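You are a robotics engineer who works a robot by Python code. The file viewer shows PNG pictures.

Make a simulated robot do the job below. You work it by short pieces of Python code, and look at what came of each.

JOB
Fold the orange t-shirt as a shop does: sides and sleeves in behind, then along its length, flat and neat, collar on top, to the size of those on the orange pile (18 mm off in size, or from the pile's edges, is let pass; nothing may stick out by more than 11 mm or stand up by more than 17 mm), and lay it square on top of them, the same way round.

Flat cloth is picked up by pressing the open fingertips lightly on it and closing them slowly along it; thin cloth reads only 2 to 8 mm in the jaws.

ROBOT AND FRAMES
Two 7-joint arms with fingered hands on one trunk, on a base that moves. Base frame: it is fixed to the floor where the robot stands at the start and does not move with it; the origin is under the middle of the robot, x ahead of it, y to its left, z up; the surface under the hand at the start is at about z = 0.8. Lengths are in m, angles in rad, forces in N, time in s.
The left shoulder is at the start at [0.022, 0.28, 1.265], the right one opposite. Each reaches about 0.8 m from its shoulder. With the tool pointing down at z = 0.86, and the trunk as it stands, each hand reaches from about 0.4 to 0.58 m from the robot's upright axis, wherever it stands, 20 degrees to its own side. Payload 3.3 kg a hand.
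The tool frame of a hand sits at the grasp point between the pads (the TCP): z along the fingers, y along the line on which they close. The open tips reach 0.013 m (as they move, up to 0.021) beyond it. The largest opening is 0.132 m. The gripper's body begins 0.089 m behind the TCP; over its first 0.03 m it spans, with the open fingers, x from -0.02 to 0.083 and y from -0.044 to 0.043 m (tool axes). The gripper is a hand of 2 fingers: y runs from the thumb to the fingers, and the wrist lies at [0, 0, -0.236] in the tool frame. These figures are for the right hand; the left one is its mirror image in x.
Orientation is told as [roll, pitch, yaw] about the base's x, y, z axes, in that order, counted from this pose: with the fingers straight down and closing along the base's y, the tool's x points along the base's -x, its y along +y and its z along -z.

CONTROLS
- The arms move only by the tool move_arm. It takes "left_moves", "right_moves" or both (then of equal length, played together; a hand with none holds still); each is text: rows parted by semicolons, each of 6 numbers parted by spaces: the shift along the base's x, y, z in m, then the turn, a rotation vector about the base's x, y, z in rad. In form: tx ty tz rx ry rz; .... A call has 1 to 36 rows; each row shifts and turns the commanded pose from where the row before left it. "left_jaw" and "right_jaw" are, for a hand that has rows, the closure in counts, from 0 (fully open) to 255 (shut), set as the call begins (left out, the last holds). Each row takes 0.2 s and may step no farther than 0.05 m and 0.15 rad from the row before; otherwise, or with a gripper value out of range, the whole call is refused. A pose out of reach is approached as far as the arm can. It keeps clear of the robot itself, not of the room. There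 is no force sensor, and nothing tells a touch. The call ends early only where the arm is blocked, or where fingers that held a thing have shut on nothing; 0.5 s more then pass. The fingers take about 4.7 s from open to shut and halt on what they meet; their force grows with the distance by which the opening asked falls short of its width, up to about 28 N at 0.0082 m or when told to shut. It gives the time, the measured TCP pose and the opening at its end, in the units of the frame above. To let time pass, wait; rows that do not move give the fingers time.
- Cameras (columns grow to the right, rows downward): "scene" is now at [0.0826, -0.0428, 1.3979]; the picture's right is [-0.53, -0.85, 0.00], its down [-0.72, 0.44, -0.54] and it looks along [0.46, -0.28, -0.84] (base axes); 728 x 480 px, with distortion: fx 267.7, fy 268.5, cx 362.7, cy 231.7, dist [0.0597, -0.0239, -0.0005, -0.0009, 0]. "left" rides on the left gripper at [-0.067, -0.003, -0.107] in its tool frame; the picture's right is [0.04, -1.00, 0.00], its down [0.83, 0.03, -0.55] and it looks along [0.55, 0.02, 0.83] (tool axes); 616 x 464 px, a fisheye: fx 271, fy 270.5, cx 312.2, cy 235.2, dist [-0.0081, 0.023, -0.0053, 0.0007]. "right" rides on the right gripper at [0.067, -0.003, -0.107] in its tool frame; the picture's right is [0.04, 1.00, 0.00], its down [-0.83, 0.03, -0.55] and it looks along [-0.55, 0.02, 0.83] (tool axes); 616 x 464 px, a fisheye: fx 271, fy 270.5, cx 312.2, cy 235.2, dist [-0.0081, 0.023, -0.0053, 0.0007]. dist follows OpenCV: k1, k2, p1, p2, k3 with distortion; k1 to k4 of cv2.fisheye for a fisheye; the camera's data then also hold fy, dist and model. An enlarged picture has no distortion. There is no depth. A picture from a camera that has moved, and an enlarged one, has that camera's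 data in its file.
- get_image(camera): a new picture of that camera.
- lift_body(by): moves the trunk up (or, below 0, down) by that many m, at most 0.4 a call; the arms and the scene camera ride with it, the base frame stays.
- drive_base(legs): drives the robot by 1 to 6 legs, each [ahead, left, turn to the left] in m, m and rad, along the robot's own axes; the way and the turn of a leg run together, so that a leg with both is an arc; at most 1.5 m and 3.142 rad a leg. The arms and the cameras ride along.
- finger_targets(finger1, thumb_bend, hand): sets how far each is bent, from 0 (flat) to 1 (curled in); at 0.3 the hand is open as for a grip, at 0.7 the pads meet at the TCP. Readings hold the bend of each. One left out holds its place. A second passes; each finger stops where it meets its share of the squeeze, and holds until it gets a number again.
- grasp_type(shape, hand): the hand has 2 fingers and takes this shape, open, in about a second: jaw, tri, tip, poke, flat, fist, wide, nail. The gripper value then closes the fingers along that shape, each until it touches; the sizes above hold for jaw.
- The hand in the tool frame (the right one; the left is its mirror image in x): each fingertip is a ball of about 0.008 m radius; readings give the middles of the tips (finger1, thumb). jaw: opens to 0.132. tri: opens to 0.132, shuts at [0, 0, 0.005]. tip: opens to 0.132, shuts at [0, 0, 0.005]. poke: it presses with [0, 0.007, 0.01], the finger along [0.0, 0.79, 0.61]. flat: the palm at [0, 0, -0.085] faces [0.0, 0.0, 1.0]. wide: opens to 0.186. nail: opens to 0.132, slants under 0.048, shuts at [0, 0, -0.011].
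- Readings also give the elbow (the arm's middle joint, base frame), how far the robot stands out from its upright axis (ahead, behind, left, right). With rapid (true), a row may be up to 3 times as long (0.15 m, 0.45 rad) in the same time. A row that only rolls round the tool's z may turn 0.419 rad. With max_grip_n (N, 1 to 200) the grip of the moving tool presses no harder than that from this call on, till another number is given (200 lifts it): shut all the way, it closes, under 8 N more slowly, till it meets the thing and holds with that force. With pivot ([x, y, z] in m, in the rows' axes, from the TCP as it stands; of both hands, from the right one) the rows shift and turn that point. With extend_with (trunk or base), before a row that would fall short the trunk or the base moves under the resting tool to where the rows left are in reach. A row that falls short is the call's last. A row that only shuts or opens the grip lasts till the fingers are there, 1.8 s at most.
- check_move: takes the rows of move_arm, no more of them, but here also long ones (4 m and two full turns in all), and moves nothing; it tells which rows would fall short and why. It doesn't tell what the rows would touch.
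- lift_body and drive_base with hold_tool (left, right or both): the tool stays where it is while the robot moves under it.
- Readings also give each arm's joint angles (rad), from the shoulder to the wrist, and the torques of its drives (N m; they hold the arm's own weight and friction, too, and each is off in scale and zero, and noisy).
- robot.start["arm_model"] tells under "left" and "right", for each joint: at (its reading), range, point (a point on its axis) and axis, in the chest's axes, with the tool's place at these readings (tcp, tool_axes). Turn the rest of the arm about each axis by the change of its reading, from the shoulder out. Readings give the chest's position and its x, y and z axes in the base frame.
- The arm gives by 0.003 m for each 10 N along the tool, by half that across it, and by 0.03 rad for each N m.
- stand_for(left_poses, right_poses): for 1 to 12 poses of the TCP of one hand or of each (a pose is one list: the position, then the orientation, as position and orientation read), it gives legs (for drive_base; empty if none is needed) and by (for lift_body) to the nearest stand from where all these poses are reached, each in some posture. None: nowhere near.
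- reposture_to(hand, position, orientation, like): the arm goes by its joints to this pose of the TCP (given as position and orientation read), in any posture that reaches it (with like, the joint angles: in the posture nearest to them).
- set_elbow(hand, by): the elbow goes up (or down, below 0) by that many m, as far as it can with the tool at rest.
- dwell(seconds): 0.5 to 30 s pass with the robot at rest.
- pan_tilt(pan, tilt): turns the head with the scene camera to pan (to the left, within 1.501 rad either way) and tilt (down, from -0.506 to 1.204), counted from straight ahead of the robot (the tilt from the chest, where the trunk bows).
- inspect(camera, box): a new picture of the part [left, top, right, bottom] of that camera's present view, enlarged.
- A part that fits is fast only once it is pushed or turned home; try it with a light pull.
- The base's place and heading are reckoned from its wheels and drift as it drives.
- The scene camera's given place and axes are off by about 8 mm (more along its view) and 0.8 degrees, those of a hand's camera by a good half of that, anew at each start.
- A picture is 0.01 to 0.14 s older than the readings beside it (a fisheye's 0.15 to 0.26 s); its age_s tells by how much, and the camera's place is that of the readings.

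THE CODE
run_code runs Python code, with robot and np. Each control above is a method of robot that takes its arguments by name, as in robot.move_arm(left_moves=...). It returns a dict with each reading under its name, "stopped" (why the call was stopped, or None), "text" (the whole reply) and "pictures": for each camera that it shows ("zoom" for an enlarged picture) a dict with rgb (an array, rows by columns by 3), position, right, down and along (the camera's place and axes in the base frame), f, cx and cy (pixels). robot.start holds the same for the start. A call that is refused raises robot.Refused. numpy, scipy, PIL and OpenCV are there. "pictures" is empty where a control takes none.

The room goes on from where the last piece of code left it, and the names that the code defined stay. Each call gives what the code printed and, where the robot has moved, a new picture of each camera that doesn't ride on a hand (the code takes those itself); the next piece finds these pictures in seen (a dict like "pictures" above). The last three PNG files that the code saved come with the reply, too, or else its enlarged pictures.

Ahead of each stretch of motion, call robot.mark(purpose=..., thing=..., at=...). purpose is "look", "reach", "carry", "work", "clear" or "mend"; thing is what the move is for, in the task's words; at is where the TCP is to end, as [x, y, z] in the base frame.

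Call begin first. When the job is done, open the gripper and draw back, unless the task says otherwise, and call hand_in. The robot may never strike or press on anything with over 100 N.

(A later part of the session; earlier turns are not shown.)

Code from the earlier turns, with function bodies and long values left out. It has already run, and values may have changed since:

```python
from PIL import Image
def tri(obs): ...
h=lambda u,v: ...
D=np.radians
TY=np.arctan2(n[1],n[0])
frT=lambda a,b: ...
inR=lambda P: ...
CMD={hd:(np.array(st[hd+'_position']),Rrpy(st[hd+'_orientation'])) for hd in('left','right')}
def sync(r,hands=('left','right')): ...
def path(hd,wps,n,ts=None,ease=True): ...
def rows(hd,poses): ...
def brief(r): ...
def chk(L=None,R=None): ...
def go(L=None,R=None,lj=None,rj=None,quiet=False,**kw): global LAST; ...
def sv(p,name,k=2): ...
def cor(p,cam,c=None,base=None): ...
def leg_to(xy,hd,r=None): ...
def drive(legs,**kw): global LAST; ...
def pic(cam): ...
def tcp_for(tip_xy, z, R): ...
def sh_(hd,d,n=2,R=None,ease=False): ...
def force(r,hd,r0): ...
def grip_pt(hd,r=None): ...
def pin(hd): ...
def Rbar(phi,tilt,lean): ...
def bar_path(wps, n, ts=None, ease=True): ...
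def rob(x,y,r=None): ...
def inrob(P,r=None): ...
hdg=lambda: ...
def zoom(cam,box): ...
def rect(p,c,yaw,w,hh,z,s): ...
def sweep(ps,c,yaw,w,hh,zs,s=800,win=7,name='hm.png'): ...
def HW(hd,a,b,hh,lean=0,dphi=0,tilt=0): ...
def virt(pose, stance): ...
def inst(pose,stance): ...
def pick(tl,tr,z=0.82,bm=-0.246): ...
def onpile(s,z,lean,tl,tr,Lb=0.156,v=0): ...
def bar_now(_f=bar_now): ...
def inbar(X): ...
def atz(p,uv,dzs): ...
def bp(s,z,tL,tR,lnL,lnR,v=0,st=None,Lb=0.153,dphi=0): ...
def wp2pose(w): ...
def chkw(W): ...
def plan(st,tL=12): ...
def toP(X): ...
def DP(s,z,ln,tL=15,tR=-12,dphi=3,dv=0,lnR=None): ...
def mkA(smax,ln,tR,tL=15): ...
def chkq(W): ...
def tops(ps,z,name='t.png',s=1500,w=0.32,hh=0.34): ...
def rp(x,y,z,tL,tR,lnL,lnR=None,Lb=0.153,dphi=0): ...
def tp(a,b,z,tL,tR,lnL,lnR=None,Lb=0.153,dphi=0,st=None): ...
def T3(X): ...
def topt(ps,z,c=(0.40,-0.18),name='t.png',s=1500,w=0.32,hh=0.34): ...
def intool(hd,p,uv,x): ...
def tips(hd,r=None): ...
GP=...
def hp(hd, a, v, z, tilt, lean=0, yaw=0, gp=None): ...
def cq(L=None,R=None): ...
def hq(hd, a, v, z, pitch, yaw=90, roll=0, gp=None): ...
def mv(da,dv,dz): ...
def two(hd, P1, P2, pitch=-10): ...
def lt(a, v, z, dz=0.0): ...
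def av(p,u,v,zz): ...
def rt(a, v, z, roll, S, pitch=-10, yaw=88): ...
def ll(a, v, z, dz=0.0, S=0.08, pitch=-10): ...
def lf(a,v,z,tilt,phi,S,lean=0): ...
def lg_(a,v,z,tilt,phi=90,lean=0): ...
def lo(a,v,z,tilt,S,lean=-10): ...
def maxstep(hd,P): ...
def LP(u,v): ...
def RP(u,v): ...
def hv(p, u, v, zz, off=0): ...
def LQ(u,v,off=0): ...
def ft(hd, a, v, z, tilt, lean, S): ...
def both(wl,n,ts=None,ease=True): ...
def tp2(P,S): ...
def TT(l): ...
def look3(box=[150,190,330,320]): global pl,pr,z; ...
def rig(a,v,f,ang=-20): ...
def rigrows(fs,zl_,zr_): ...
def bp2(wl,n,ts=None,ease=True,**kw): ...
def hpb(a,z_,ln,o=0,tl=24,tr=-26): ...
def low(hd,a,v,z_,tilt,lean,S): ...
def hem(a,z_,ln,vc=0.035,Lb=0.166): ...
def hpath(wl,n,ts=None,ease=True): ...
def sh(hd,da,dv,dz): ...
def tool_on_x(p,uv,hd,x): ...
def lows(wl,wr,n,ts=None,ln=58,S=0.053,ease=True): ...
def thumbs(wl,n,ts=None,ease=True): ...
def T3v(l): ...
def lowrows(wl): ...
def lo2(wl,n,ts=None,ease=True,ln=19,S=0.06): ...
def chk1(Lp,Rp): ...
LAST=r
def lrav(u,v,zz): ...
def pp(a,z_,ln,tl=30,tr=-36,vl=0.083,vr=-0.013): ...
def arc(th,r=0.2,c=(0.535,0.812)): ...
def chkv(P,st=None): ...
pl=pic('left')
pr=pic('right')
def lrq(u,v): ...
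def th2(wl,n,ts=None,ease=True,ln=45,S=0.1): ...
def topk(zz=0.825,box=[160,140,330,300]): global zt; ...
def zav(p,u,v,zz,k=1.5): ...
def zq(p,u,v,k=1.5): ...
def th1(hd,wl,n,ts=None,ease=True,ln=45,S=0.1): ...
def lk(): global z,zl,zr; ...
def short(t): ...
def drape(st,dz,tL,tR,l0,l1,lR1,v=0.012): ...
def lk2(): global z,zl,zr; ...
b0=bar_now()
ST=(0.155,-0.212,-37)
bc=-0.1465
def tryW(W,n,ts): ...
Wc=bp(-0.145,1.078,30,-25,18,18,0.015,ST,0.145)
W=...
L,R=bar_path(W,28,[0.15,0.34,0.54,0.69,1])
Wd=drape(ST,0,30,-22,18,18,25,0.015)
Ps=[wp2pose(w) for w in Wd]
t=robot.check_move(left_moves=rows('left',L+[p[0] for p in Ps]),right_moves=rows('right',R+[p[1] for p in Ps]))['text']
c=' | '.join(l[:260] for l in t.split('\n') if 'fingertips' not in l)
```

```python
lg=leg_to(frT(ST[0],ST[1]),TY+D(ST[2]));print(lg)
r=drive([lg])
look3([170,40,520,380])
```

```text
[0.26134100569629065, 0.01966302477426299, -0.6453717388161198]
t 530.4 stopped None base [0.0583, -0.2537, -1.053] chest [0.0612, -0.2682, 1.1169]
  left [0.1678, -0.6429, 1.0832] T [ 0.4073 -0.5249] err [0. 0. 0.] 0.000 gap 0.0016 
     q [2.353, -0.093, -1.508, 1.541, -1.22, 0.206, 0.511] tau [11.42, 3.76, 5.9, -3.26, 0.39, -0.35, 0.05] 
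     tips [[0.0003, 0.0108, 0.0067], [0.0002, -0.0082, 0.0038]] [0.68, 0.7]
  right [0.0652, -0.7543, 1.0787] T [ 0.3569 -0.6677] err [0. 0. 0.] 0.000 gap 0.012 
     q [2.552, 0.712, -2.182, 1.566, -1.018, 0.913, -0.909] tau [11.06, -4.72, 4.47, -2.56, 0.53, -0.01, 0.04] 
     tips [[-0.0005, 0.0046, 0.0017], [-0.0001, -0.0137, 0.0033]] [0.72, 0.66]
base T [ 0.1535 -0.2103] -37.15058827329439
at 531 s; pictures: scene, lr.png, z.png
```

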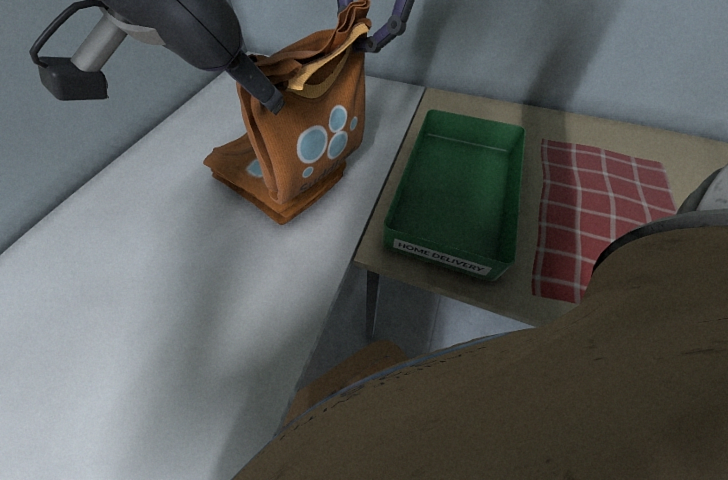

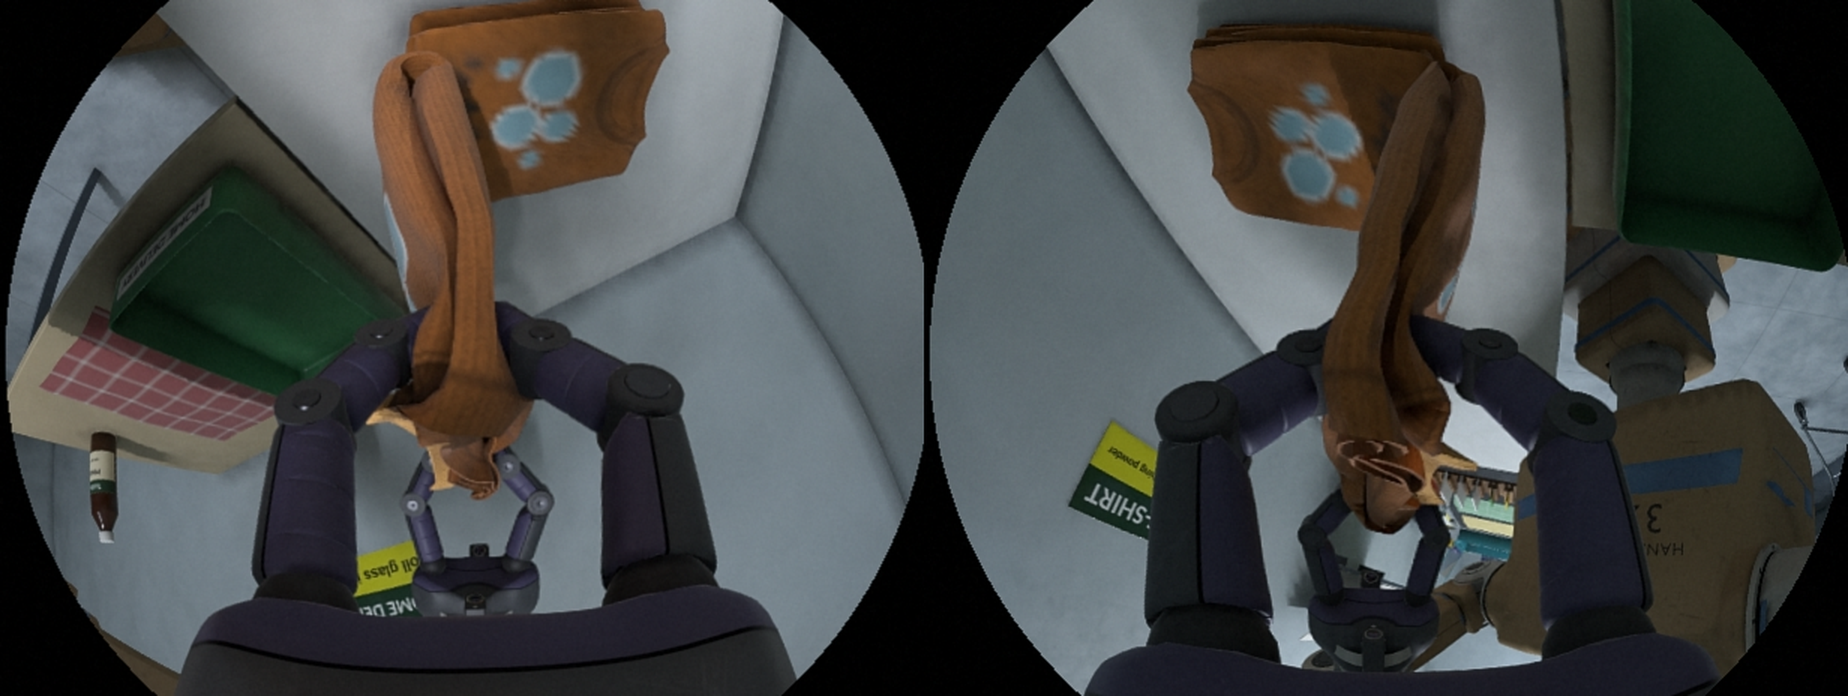

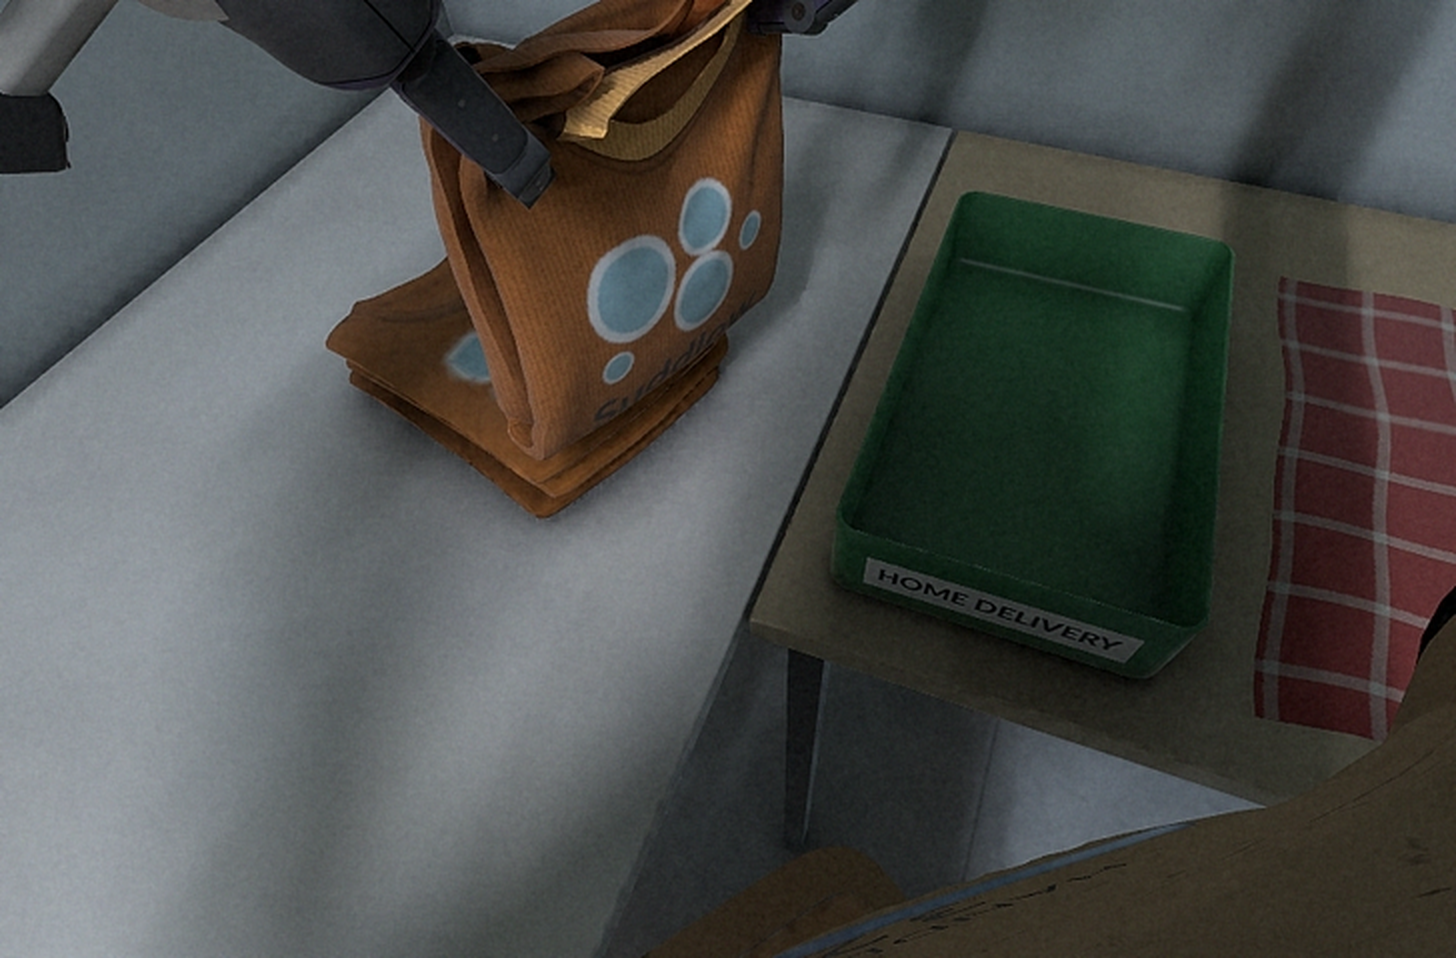

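```python
zl=zoom('left',[235,0,460,160]);zr=zoom('right',[160,0,390,170]);z=zoom('scene',[190,110,380,240])
Image.fromarray(np.hstack([zl['rgb'],zr['rgb']])).resize((1848,924),Image.LANCZOS).save('lr.png')
sv(z,'z.png',2)
tops([zl,zr,z],0.858,s=1900)
```

```text
at 532 s; pictures: lr.png, z.png, t.png
```

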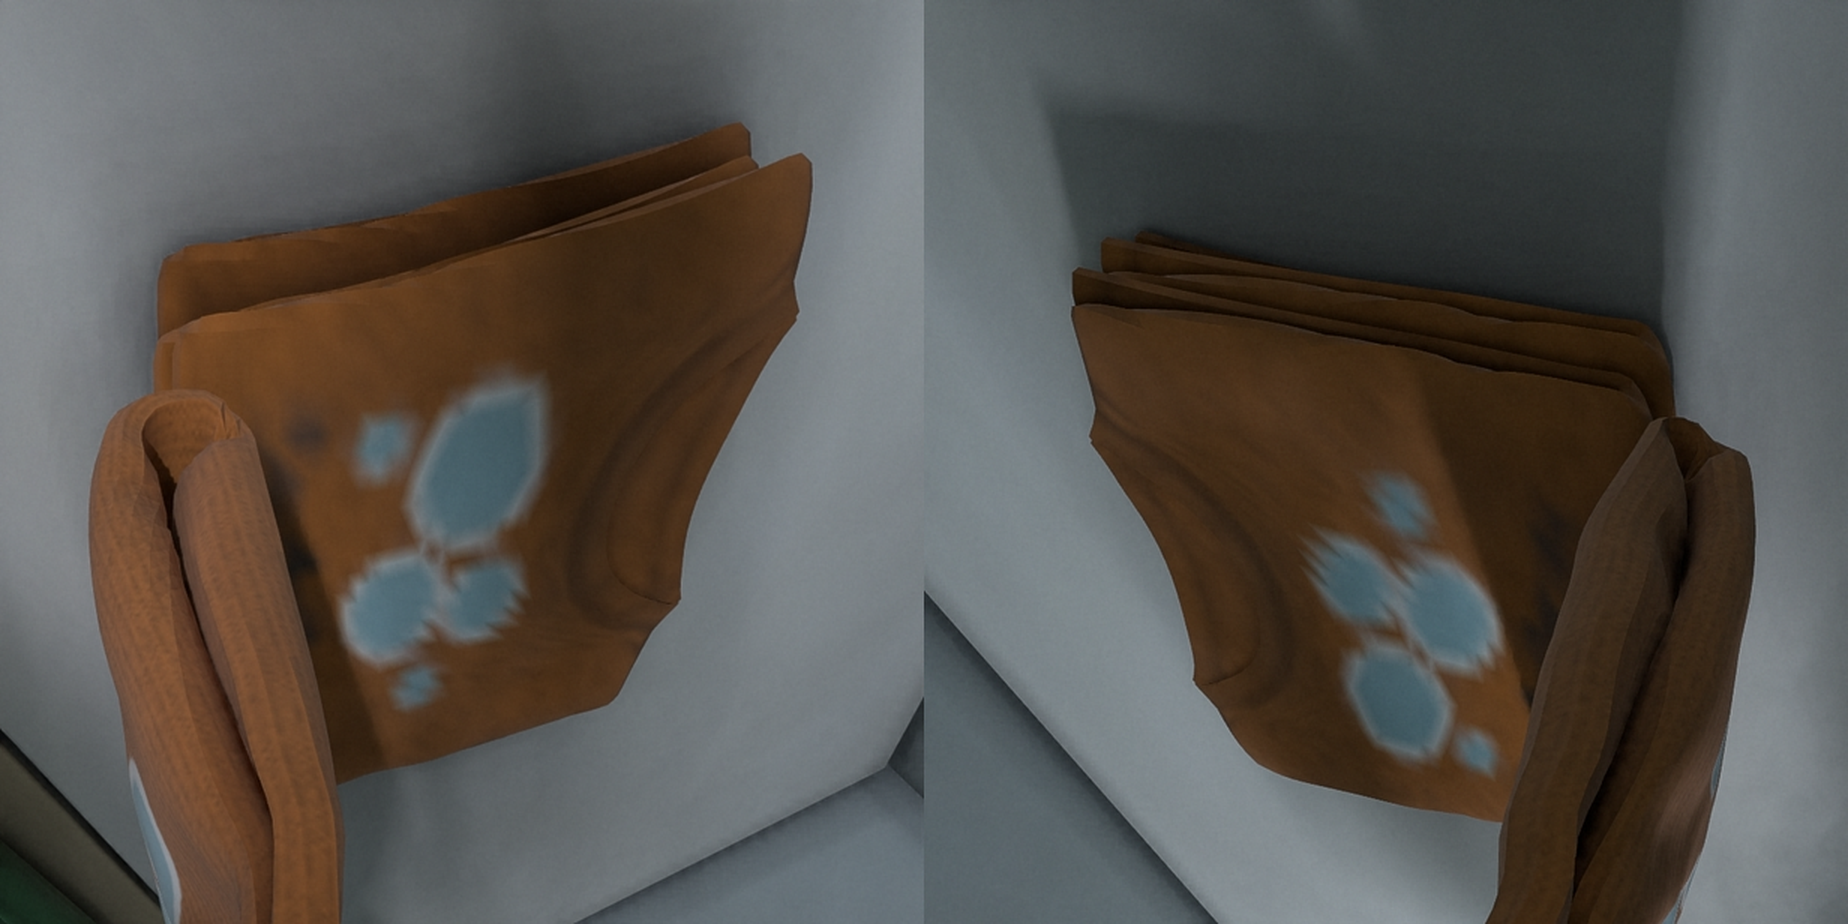

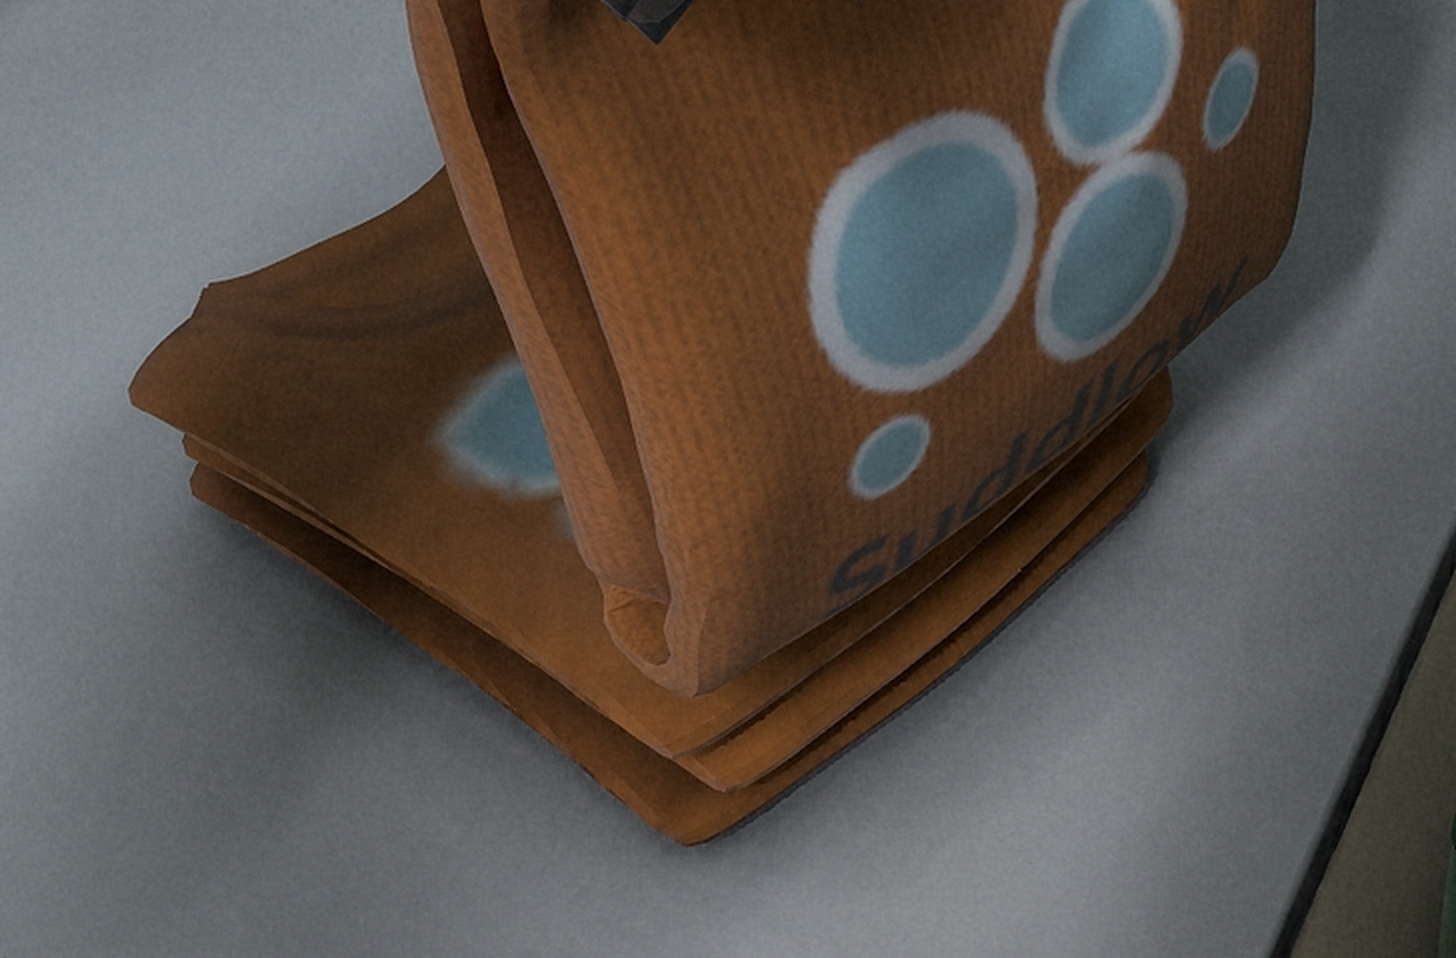

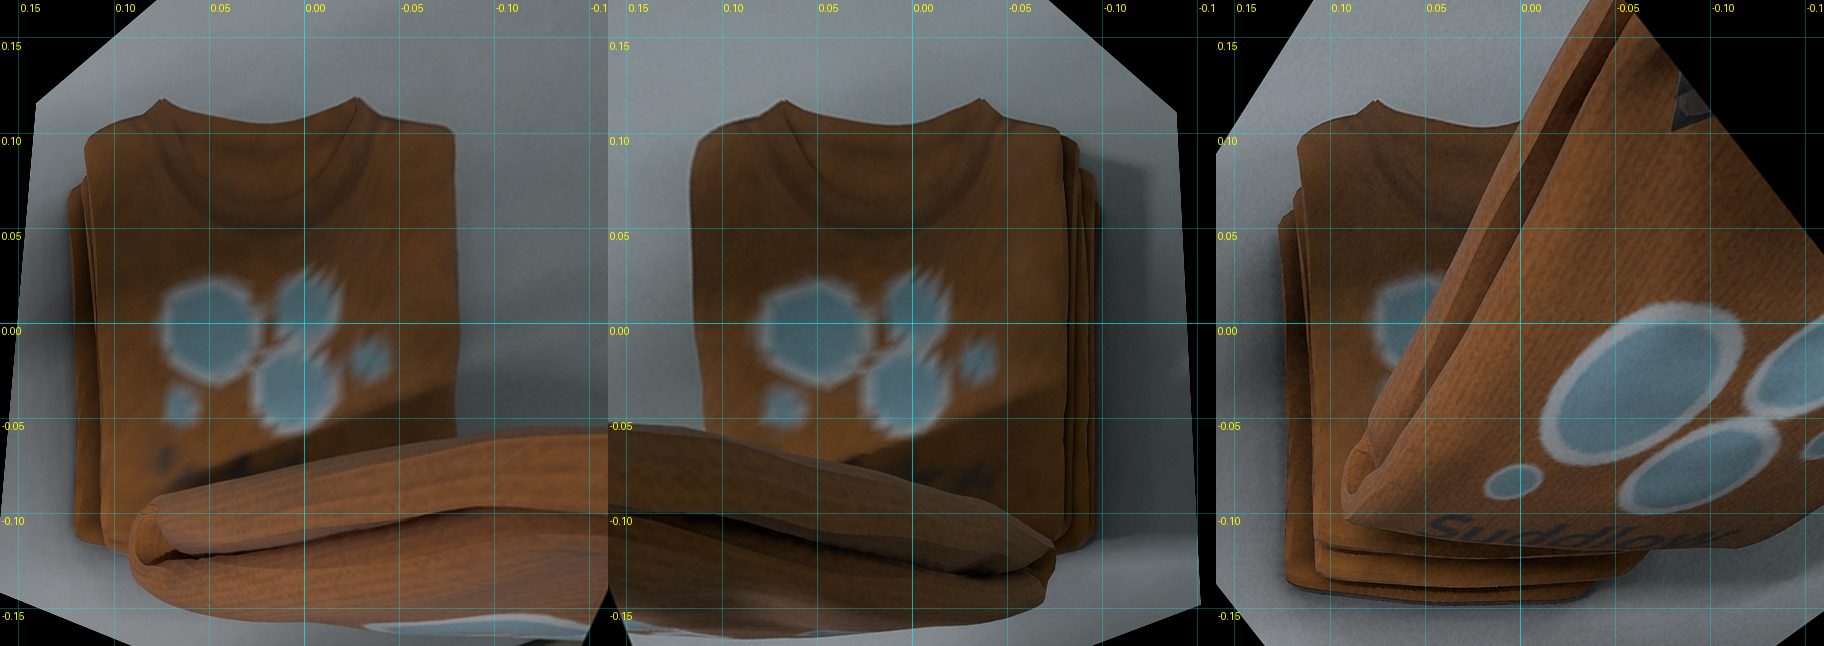

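```python
def P3(l):
    X,e=tri(l);return np.round(np.r_[toP(X),max(e)],4)
print('foldL kink',P3([(z,h(607,592)),zq(zl,218,443)]))
print('foldL inner bottom',P3([(z,h(655,665)),zq(zl,165,404)]),P3([(z,h(692,696)),zq(zl,135,403)]))
print('foldR',P3([(z,h(1268,275)),zq(zr,1745-924,455)]))
print('pile tips',P3([zq(zl,797,320),zq(zr,1195-924,681)]),P3([zq(zl,680,600),zq(zr,1090-924,440)]),P3([zq(zl,797,320),(z,h(207,286))]))
print('pile far corners',P3([zq(zl,805,155),(z,h(130,395))]),P3([zq(zl,613,701),zq(zr,1073-924,310)]))
print('pile nearL',P3([zq(zl,172,338),(z,h(675,757))]))
print('small bubbles',P3([zq(zl,385,447),zq(zr,1475-924,752)]),P3([zq(zl,415,686),zq(zr,1402-924,507)]))
for hd in ('left','right'):
    R_=CMD[hd][1];print(hd,[np.round(toP(np.array(LAST[hd+'_position'])+R_@np.array(t)),4) for t in LAST[hd+'_fingertips']])
print(np.round(bar_now(),3))
```

```text
foldL kink [-0.1185  0.1067  0.9225  0.0019]
foldL inner bottom [-0.1269  0.1082  0.9042  0.0007] [-0.1333  0.1063  0.8962  0.0004]
foldR [-0.1486 -0.0803  0.8953  0.0019]
pile tips [0.123  0.0717 0.8528 0.001 ] [ 0.1263 -0.033   0.8508  0.0004] [0.12   0.0743 0.8564 0.0012]
pile far corners [0.0901 0.117  0.8627 0.0003] [ 0.1007 -0.0765  0.859   0.0005]
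pile nearL [-0.1131  0.1056  0.8576  0.0016]
small bubbles [-0.0445  0.0659  0.8606  0.0005] [-0.0203 -0.0345  0.8577  0.0004]
left [array([-0.161 ,  0.0859,  1.0745]), array([-0.1437,  0.0872,  1.0827])]
right [array([-0.1629, -0.0607,  1.076 ]), array([-0.145 , -0.0605,  1.0801])]
[   0.118   -0.701    1.078 -130.934    0.147   29.877  -25.205   18.205
   17.539]
at 532 s; pictures: none, as the robot has not moved
```

```python
VC=0.0185
def B(s,z_,lnL=18,lnR=18,tL=30,tR=-25,v=None,Lb=0.146,dphi=0): return bp(s,z_,tL,tR,lnL,lnR,VC if v is None else v,None,Lb,dphi)
W=[B(-0.147,1.048,16,17),B(-0.125,1.043,15,17),B(-0.095,1.034,14,17)]
L,R=bar_path(W,9,[0.42,0.7,1])
Wrest=[B(-0.06,1.015,14,18),B(-0.012,0.977,14,20),B(0.03,0.935,14,22,tR=-23),B(0.055,0.9,14,24,tR=-22),B(0.135,0.925,40,45,tR=-22)]
Ps=[wp2pose(w) for w in Wrest]
t=robot.check_move(left_moves=rows('left',L+[p[0] for p in Ps]),right_moves=rows('right',R+[p[1] for p in Ps]))['text']
c=' | '.join(l[:260] for l in t.split('\n') if 'fingertips' not in l);print(c)
def lkp(box=[190,90,390,240],zz=0.87):
    global zl,zr,z,pl,pr
    pl=pic('left');pr=pic('right');z=zoom('scene',box)
    Image.fromarray(np.hstack([pl['rgb'],pr['rgb']])).resize((1848,696),Image.LANCZOS).save('lr.png')
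    sv(z,'z.png',2);tops([pl,pr,z],zz,s=1900)
    for hd in ('left','right'):
        R_=CMD[hd][1];print(hd,[np.round(toP(np.array(LAST[hd+'_position'])+R_@np.array(t)),4) for t in LAST[hd+'_fingertips']],LAST[hd+'_finger_gap'])
if 'every row' in c:
    go(L,R,quiet=True);lkp()
```

```text
every row is in reach
left [array([-0.1037,  0.0911,  1.0315]), array([-0.0859,  0.0926,  1.0385])] 0.0016
right [array([-0.1038, -0.0549,  1.0326]), array([-0.0858, -0.0546,  1.0364])] 0.012
at 534 s; pictures: scene, lr.png, z.png, t.png
```

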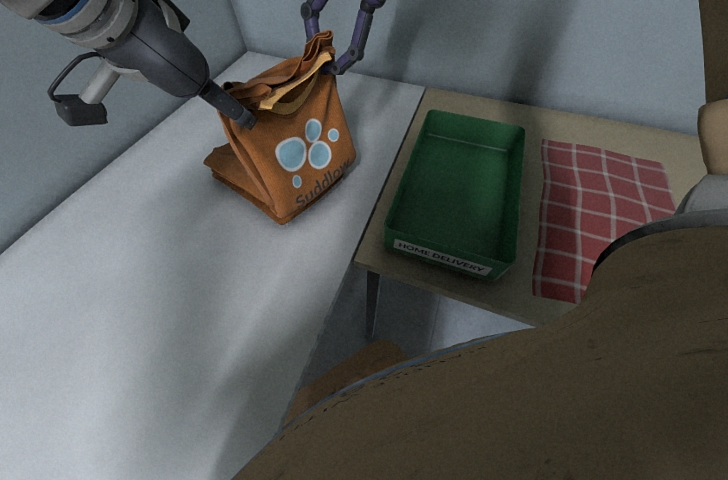

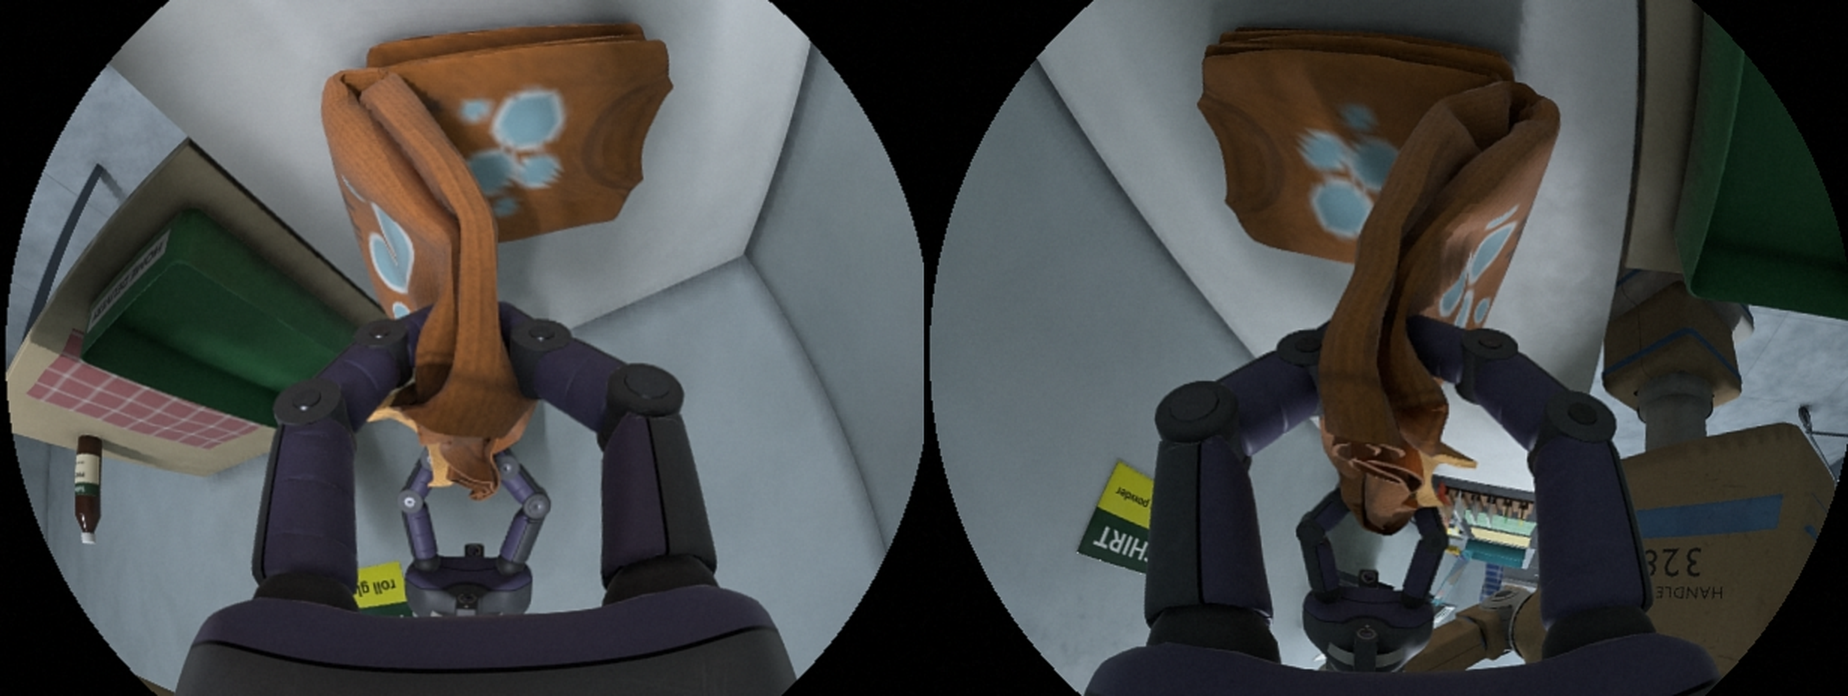

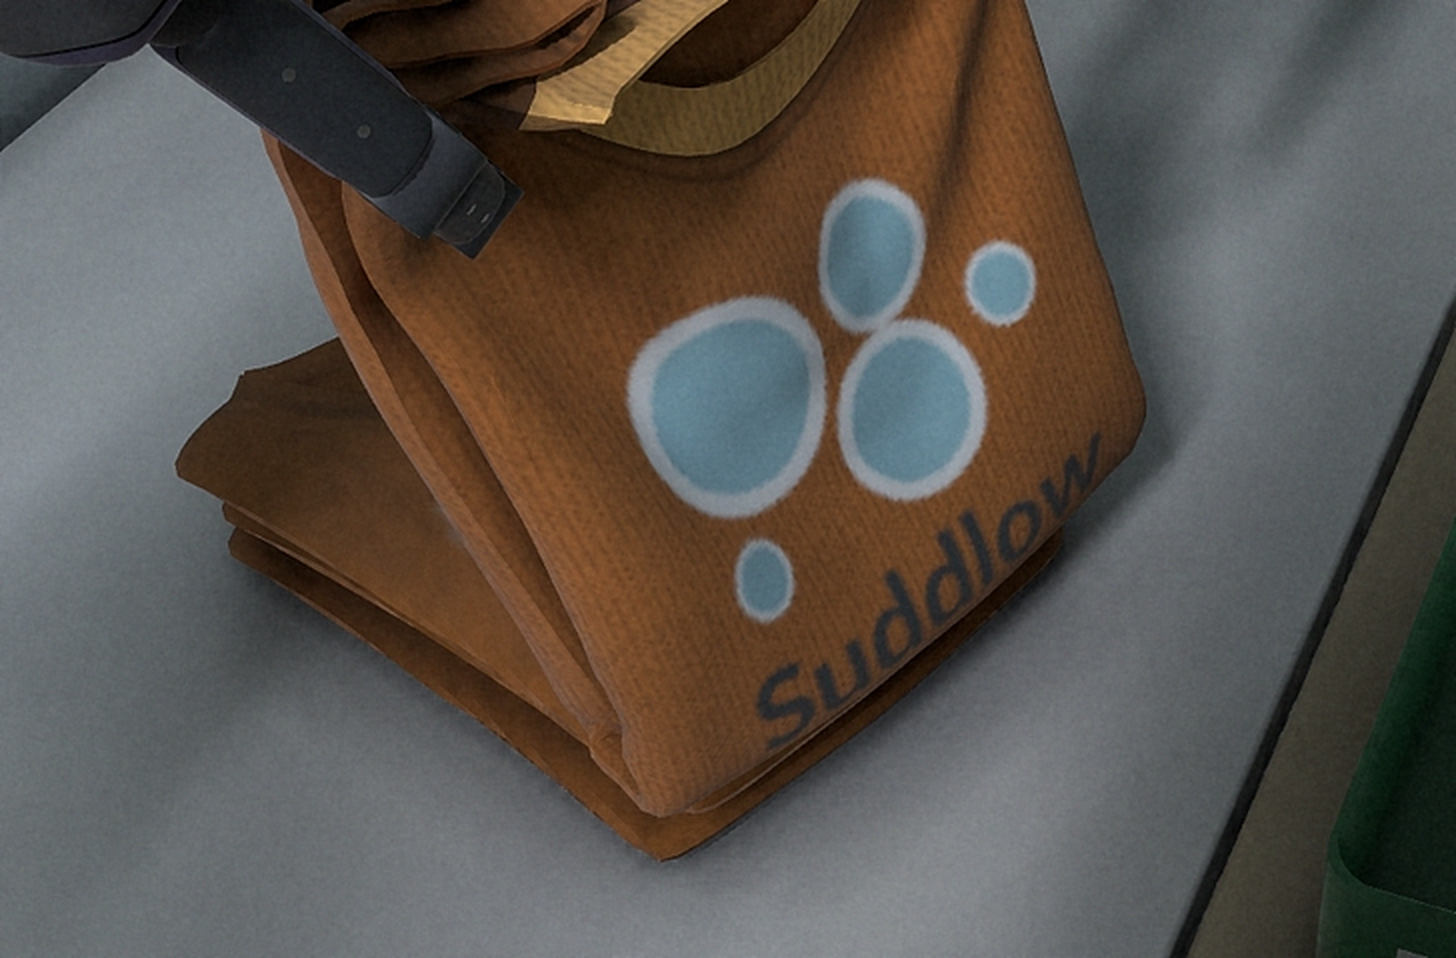

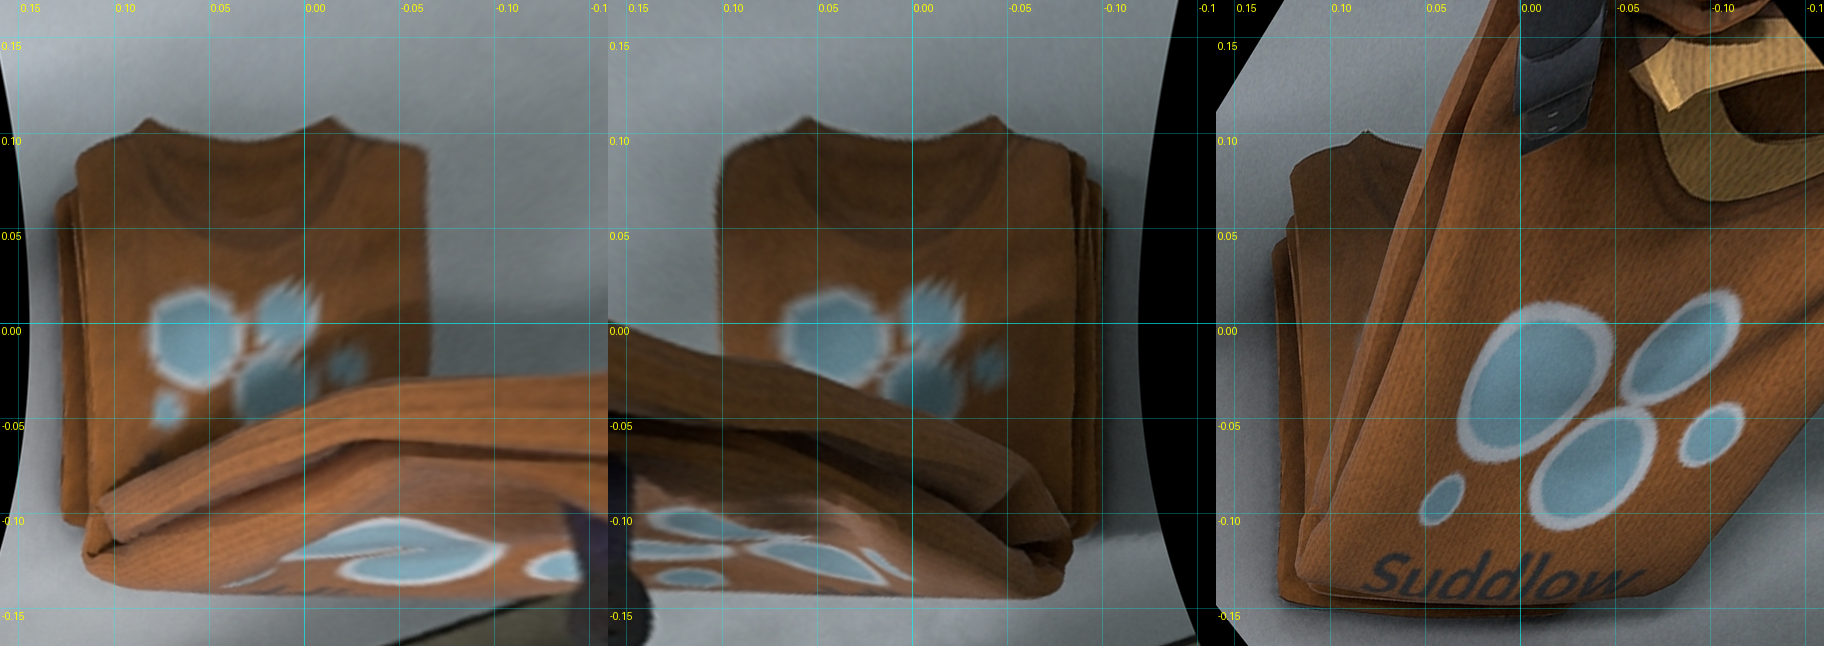

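```python
W=[B(-0.062,1.014,14,18,v=0.018),B(-0.015,0.975,14,20,v=0.0175),B(0.025,0.935,14,22,tR=-23,v=0.017)]
L,R=bar_path(W,12,[0.27,0.64,1])
c=cq(L,R);print(c)
if 'every row' in c:
    go(L,R,quiet=True);lkp()
```

```text
every row is in reach
left [array([0.0165, 0.0899, 0.9326]), array([0.0343, 0.0915, 0.9396])] 0.0016
right [array([ 0.0171, -0.0558,  0.9327]), array([ 0.0347, -0.0555,  0.9381])] 0.012
at 538 s; pictures: scene, lr.png, z.png, t.png
```

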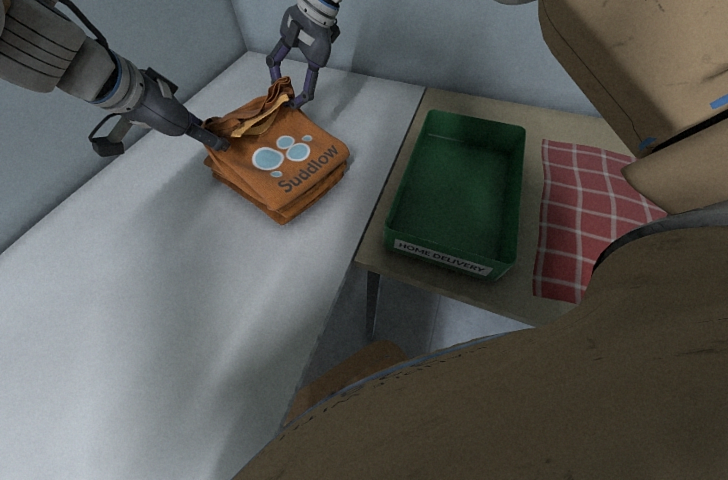

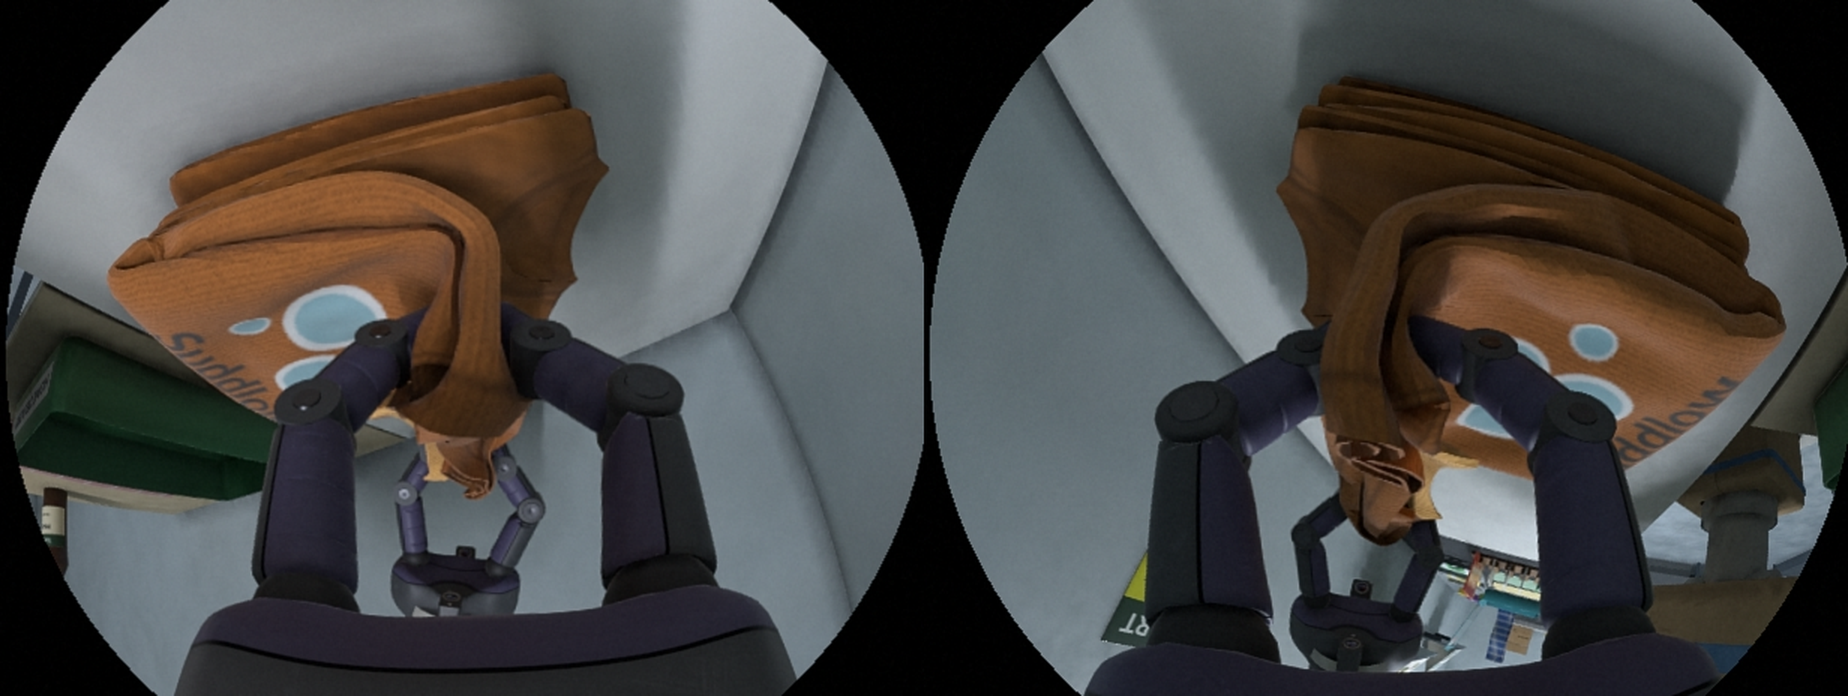

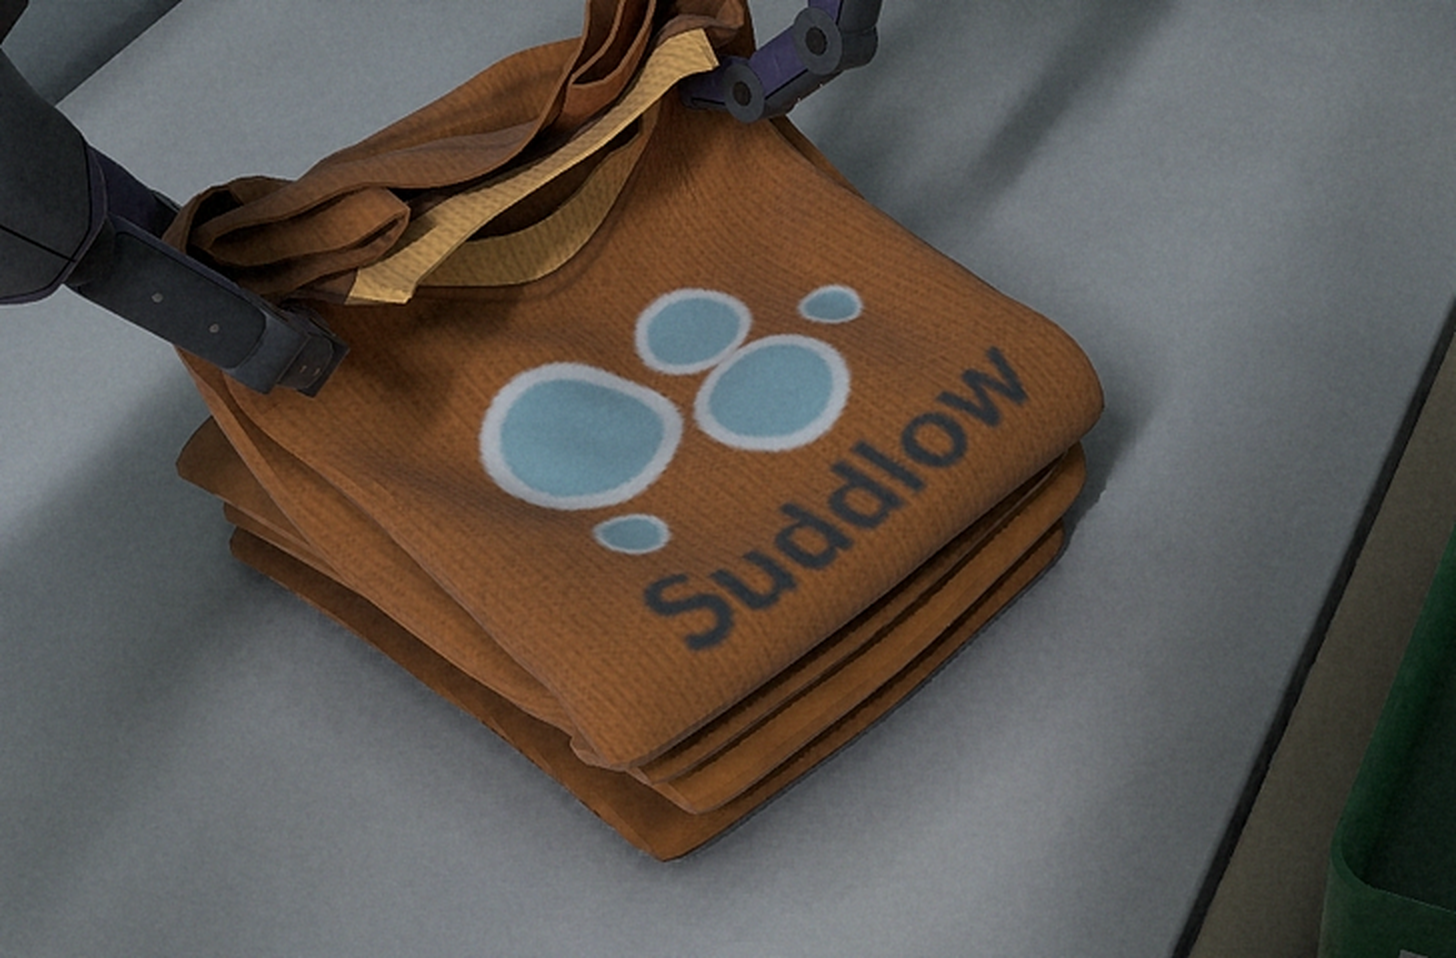

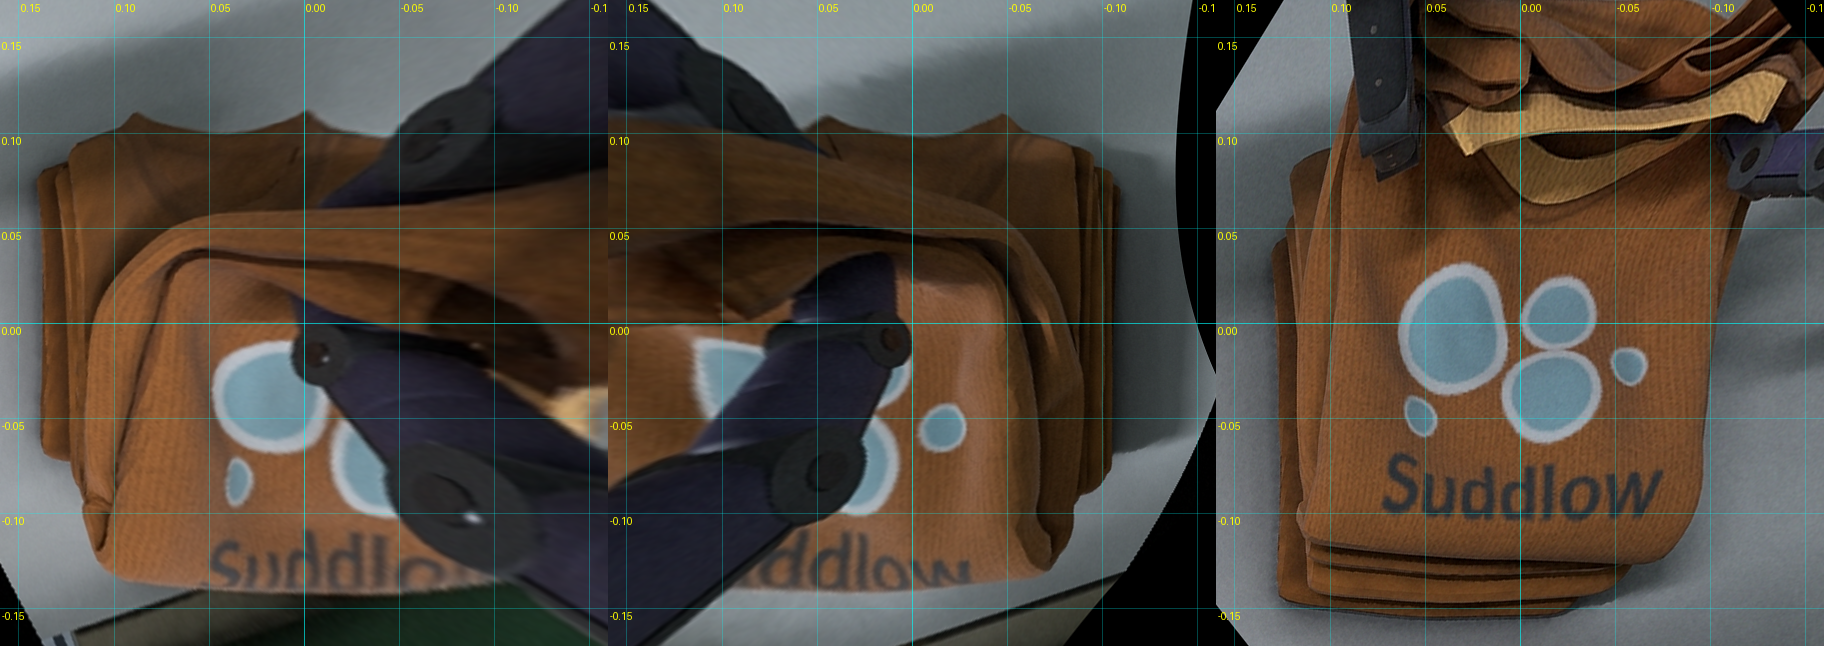

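```python
zl=zoom('left',[60,100,260,260]);zr=zoom('right',[400,100,600,260])
Image.fromarray(np.hstack([zl['rgb'],zr['rgb']])).resize((1848,924),Image.LANCZOS).save('lr.png')
print('foldL',P3([(z,h(622,768)),lrq(108,270)]),'foldR',P3([(z,h(1103,400)),lrq(1785,325)]))
print('kinkL',P3([(z,h(572,738)),lrq(152,238)]))
print('bubbles',P3([(z,h(632,533)),lrq(250,326)]),P3([(z,h(831,304)),lrq(1593,342)]),P3([(z,h(581,437)),lrq(335,316)]))
print('pile nearL',P3([(z,h(655,783)),lrq(170,222)]))
tops([z],0.875,s=3000)
```

```text
foldL [-0.1173  0.1148  0.8769  0.0005] foldR [-0.1245 -0.0748  0.8736  0.0007]
kinkL [-0.093   0.1142  0.8692  0.0002]
bubbles [-0.0684  0.0627  0.8909  0.0004] [-0.0457 -0.0396  0.8925  0.0004] [-0.0291  0.0474  0.8902  0.0015]
pile nearL [-0.1001  0.1     0.8407  0.0009]
at 538 s; pictures: lr.png, t.png
```

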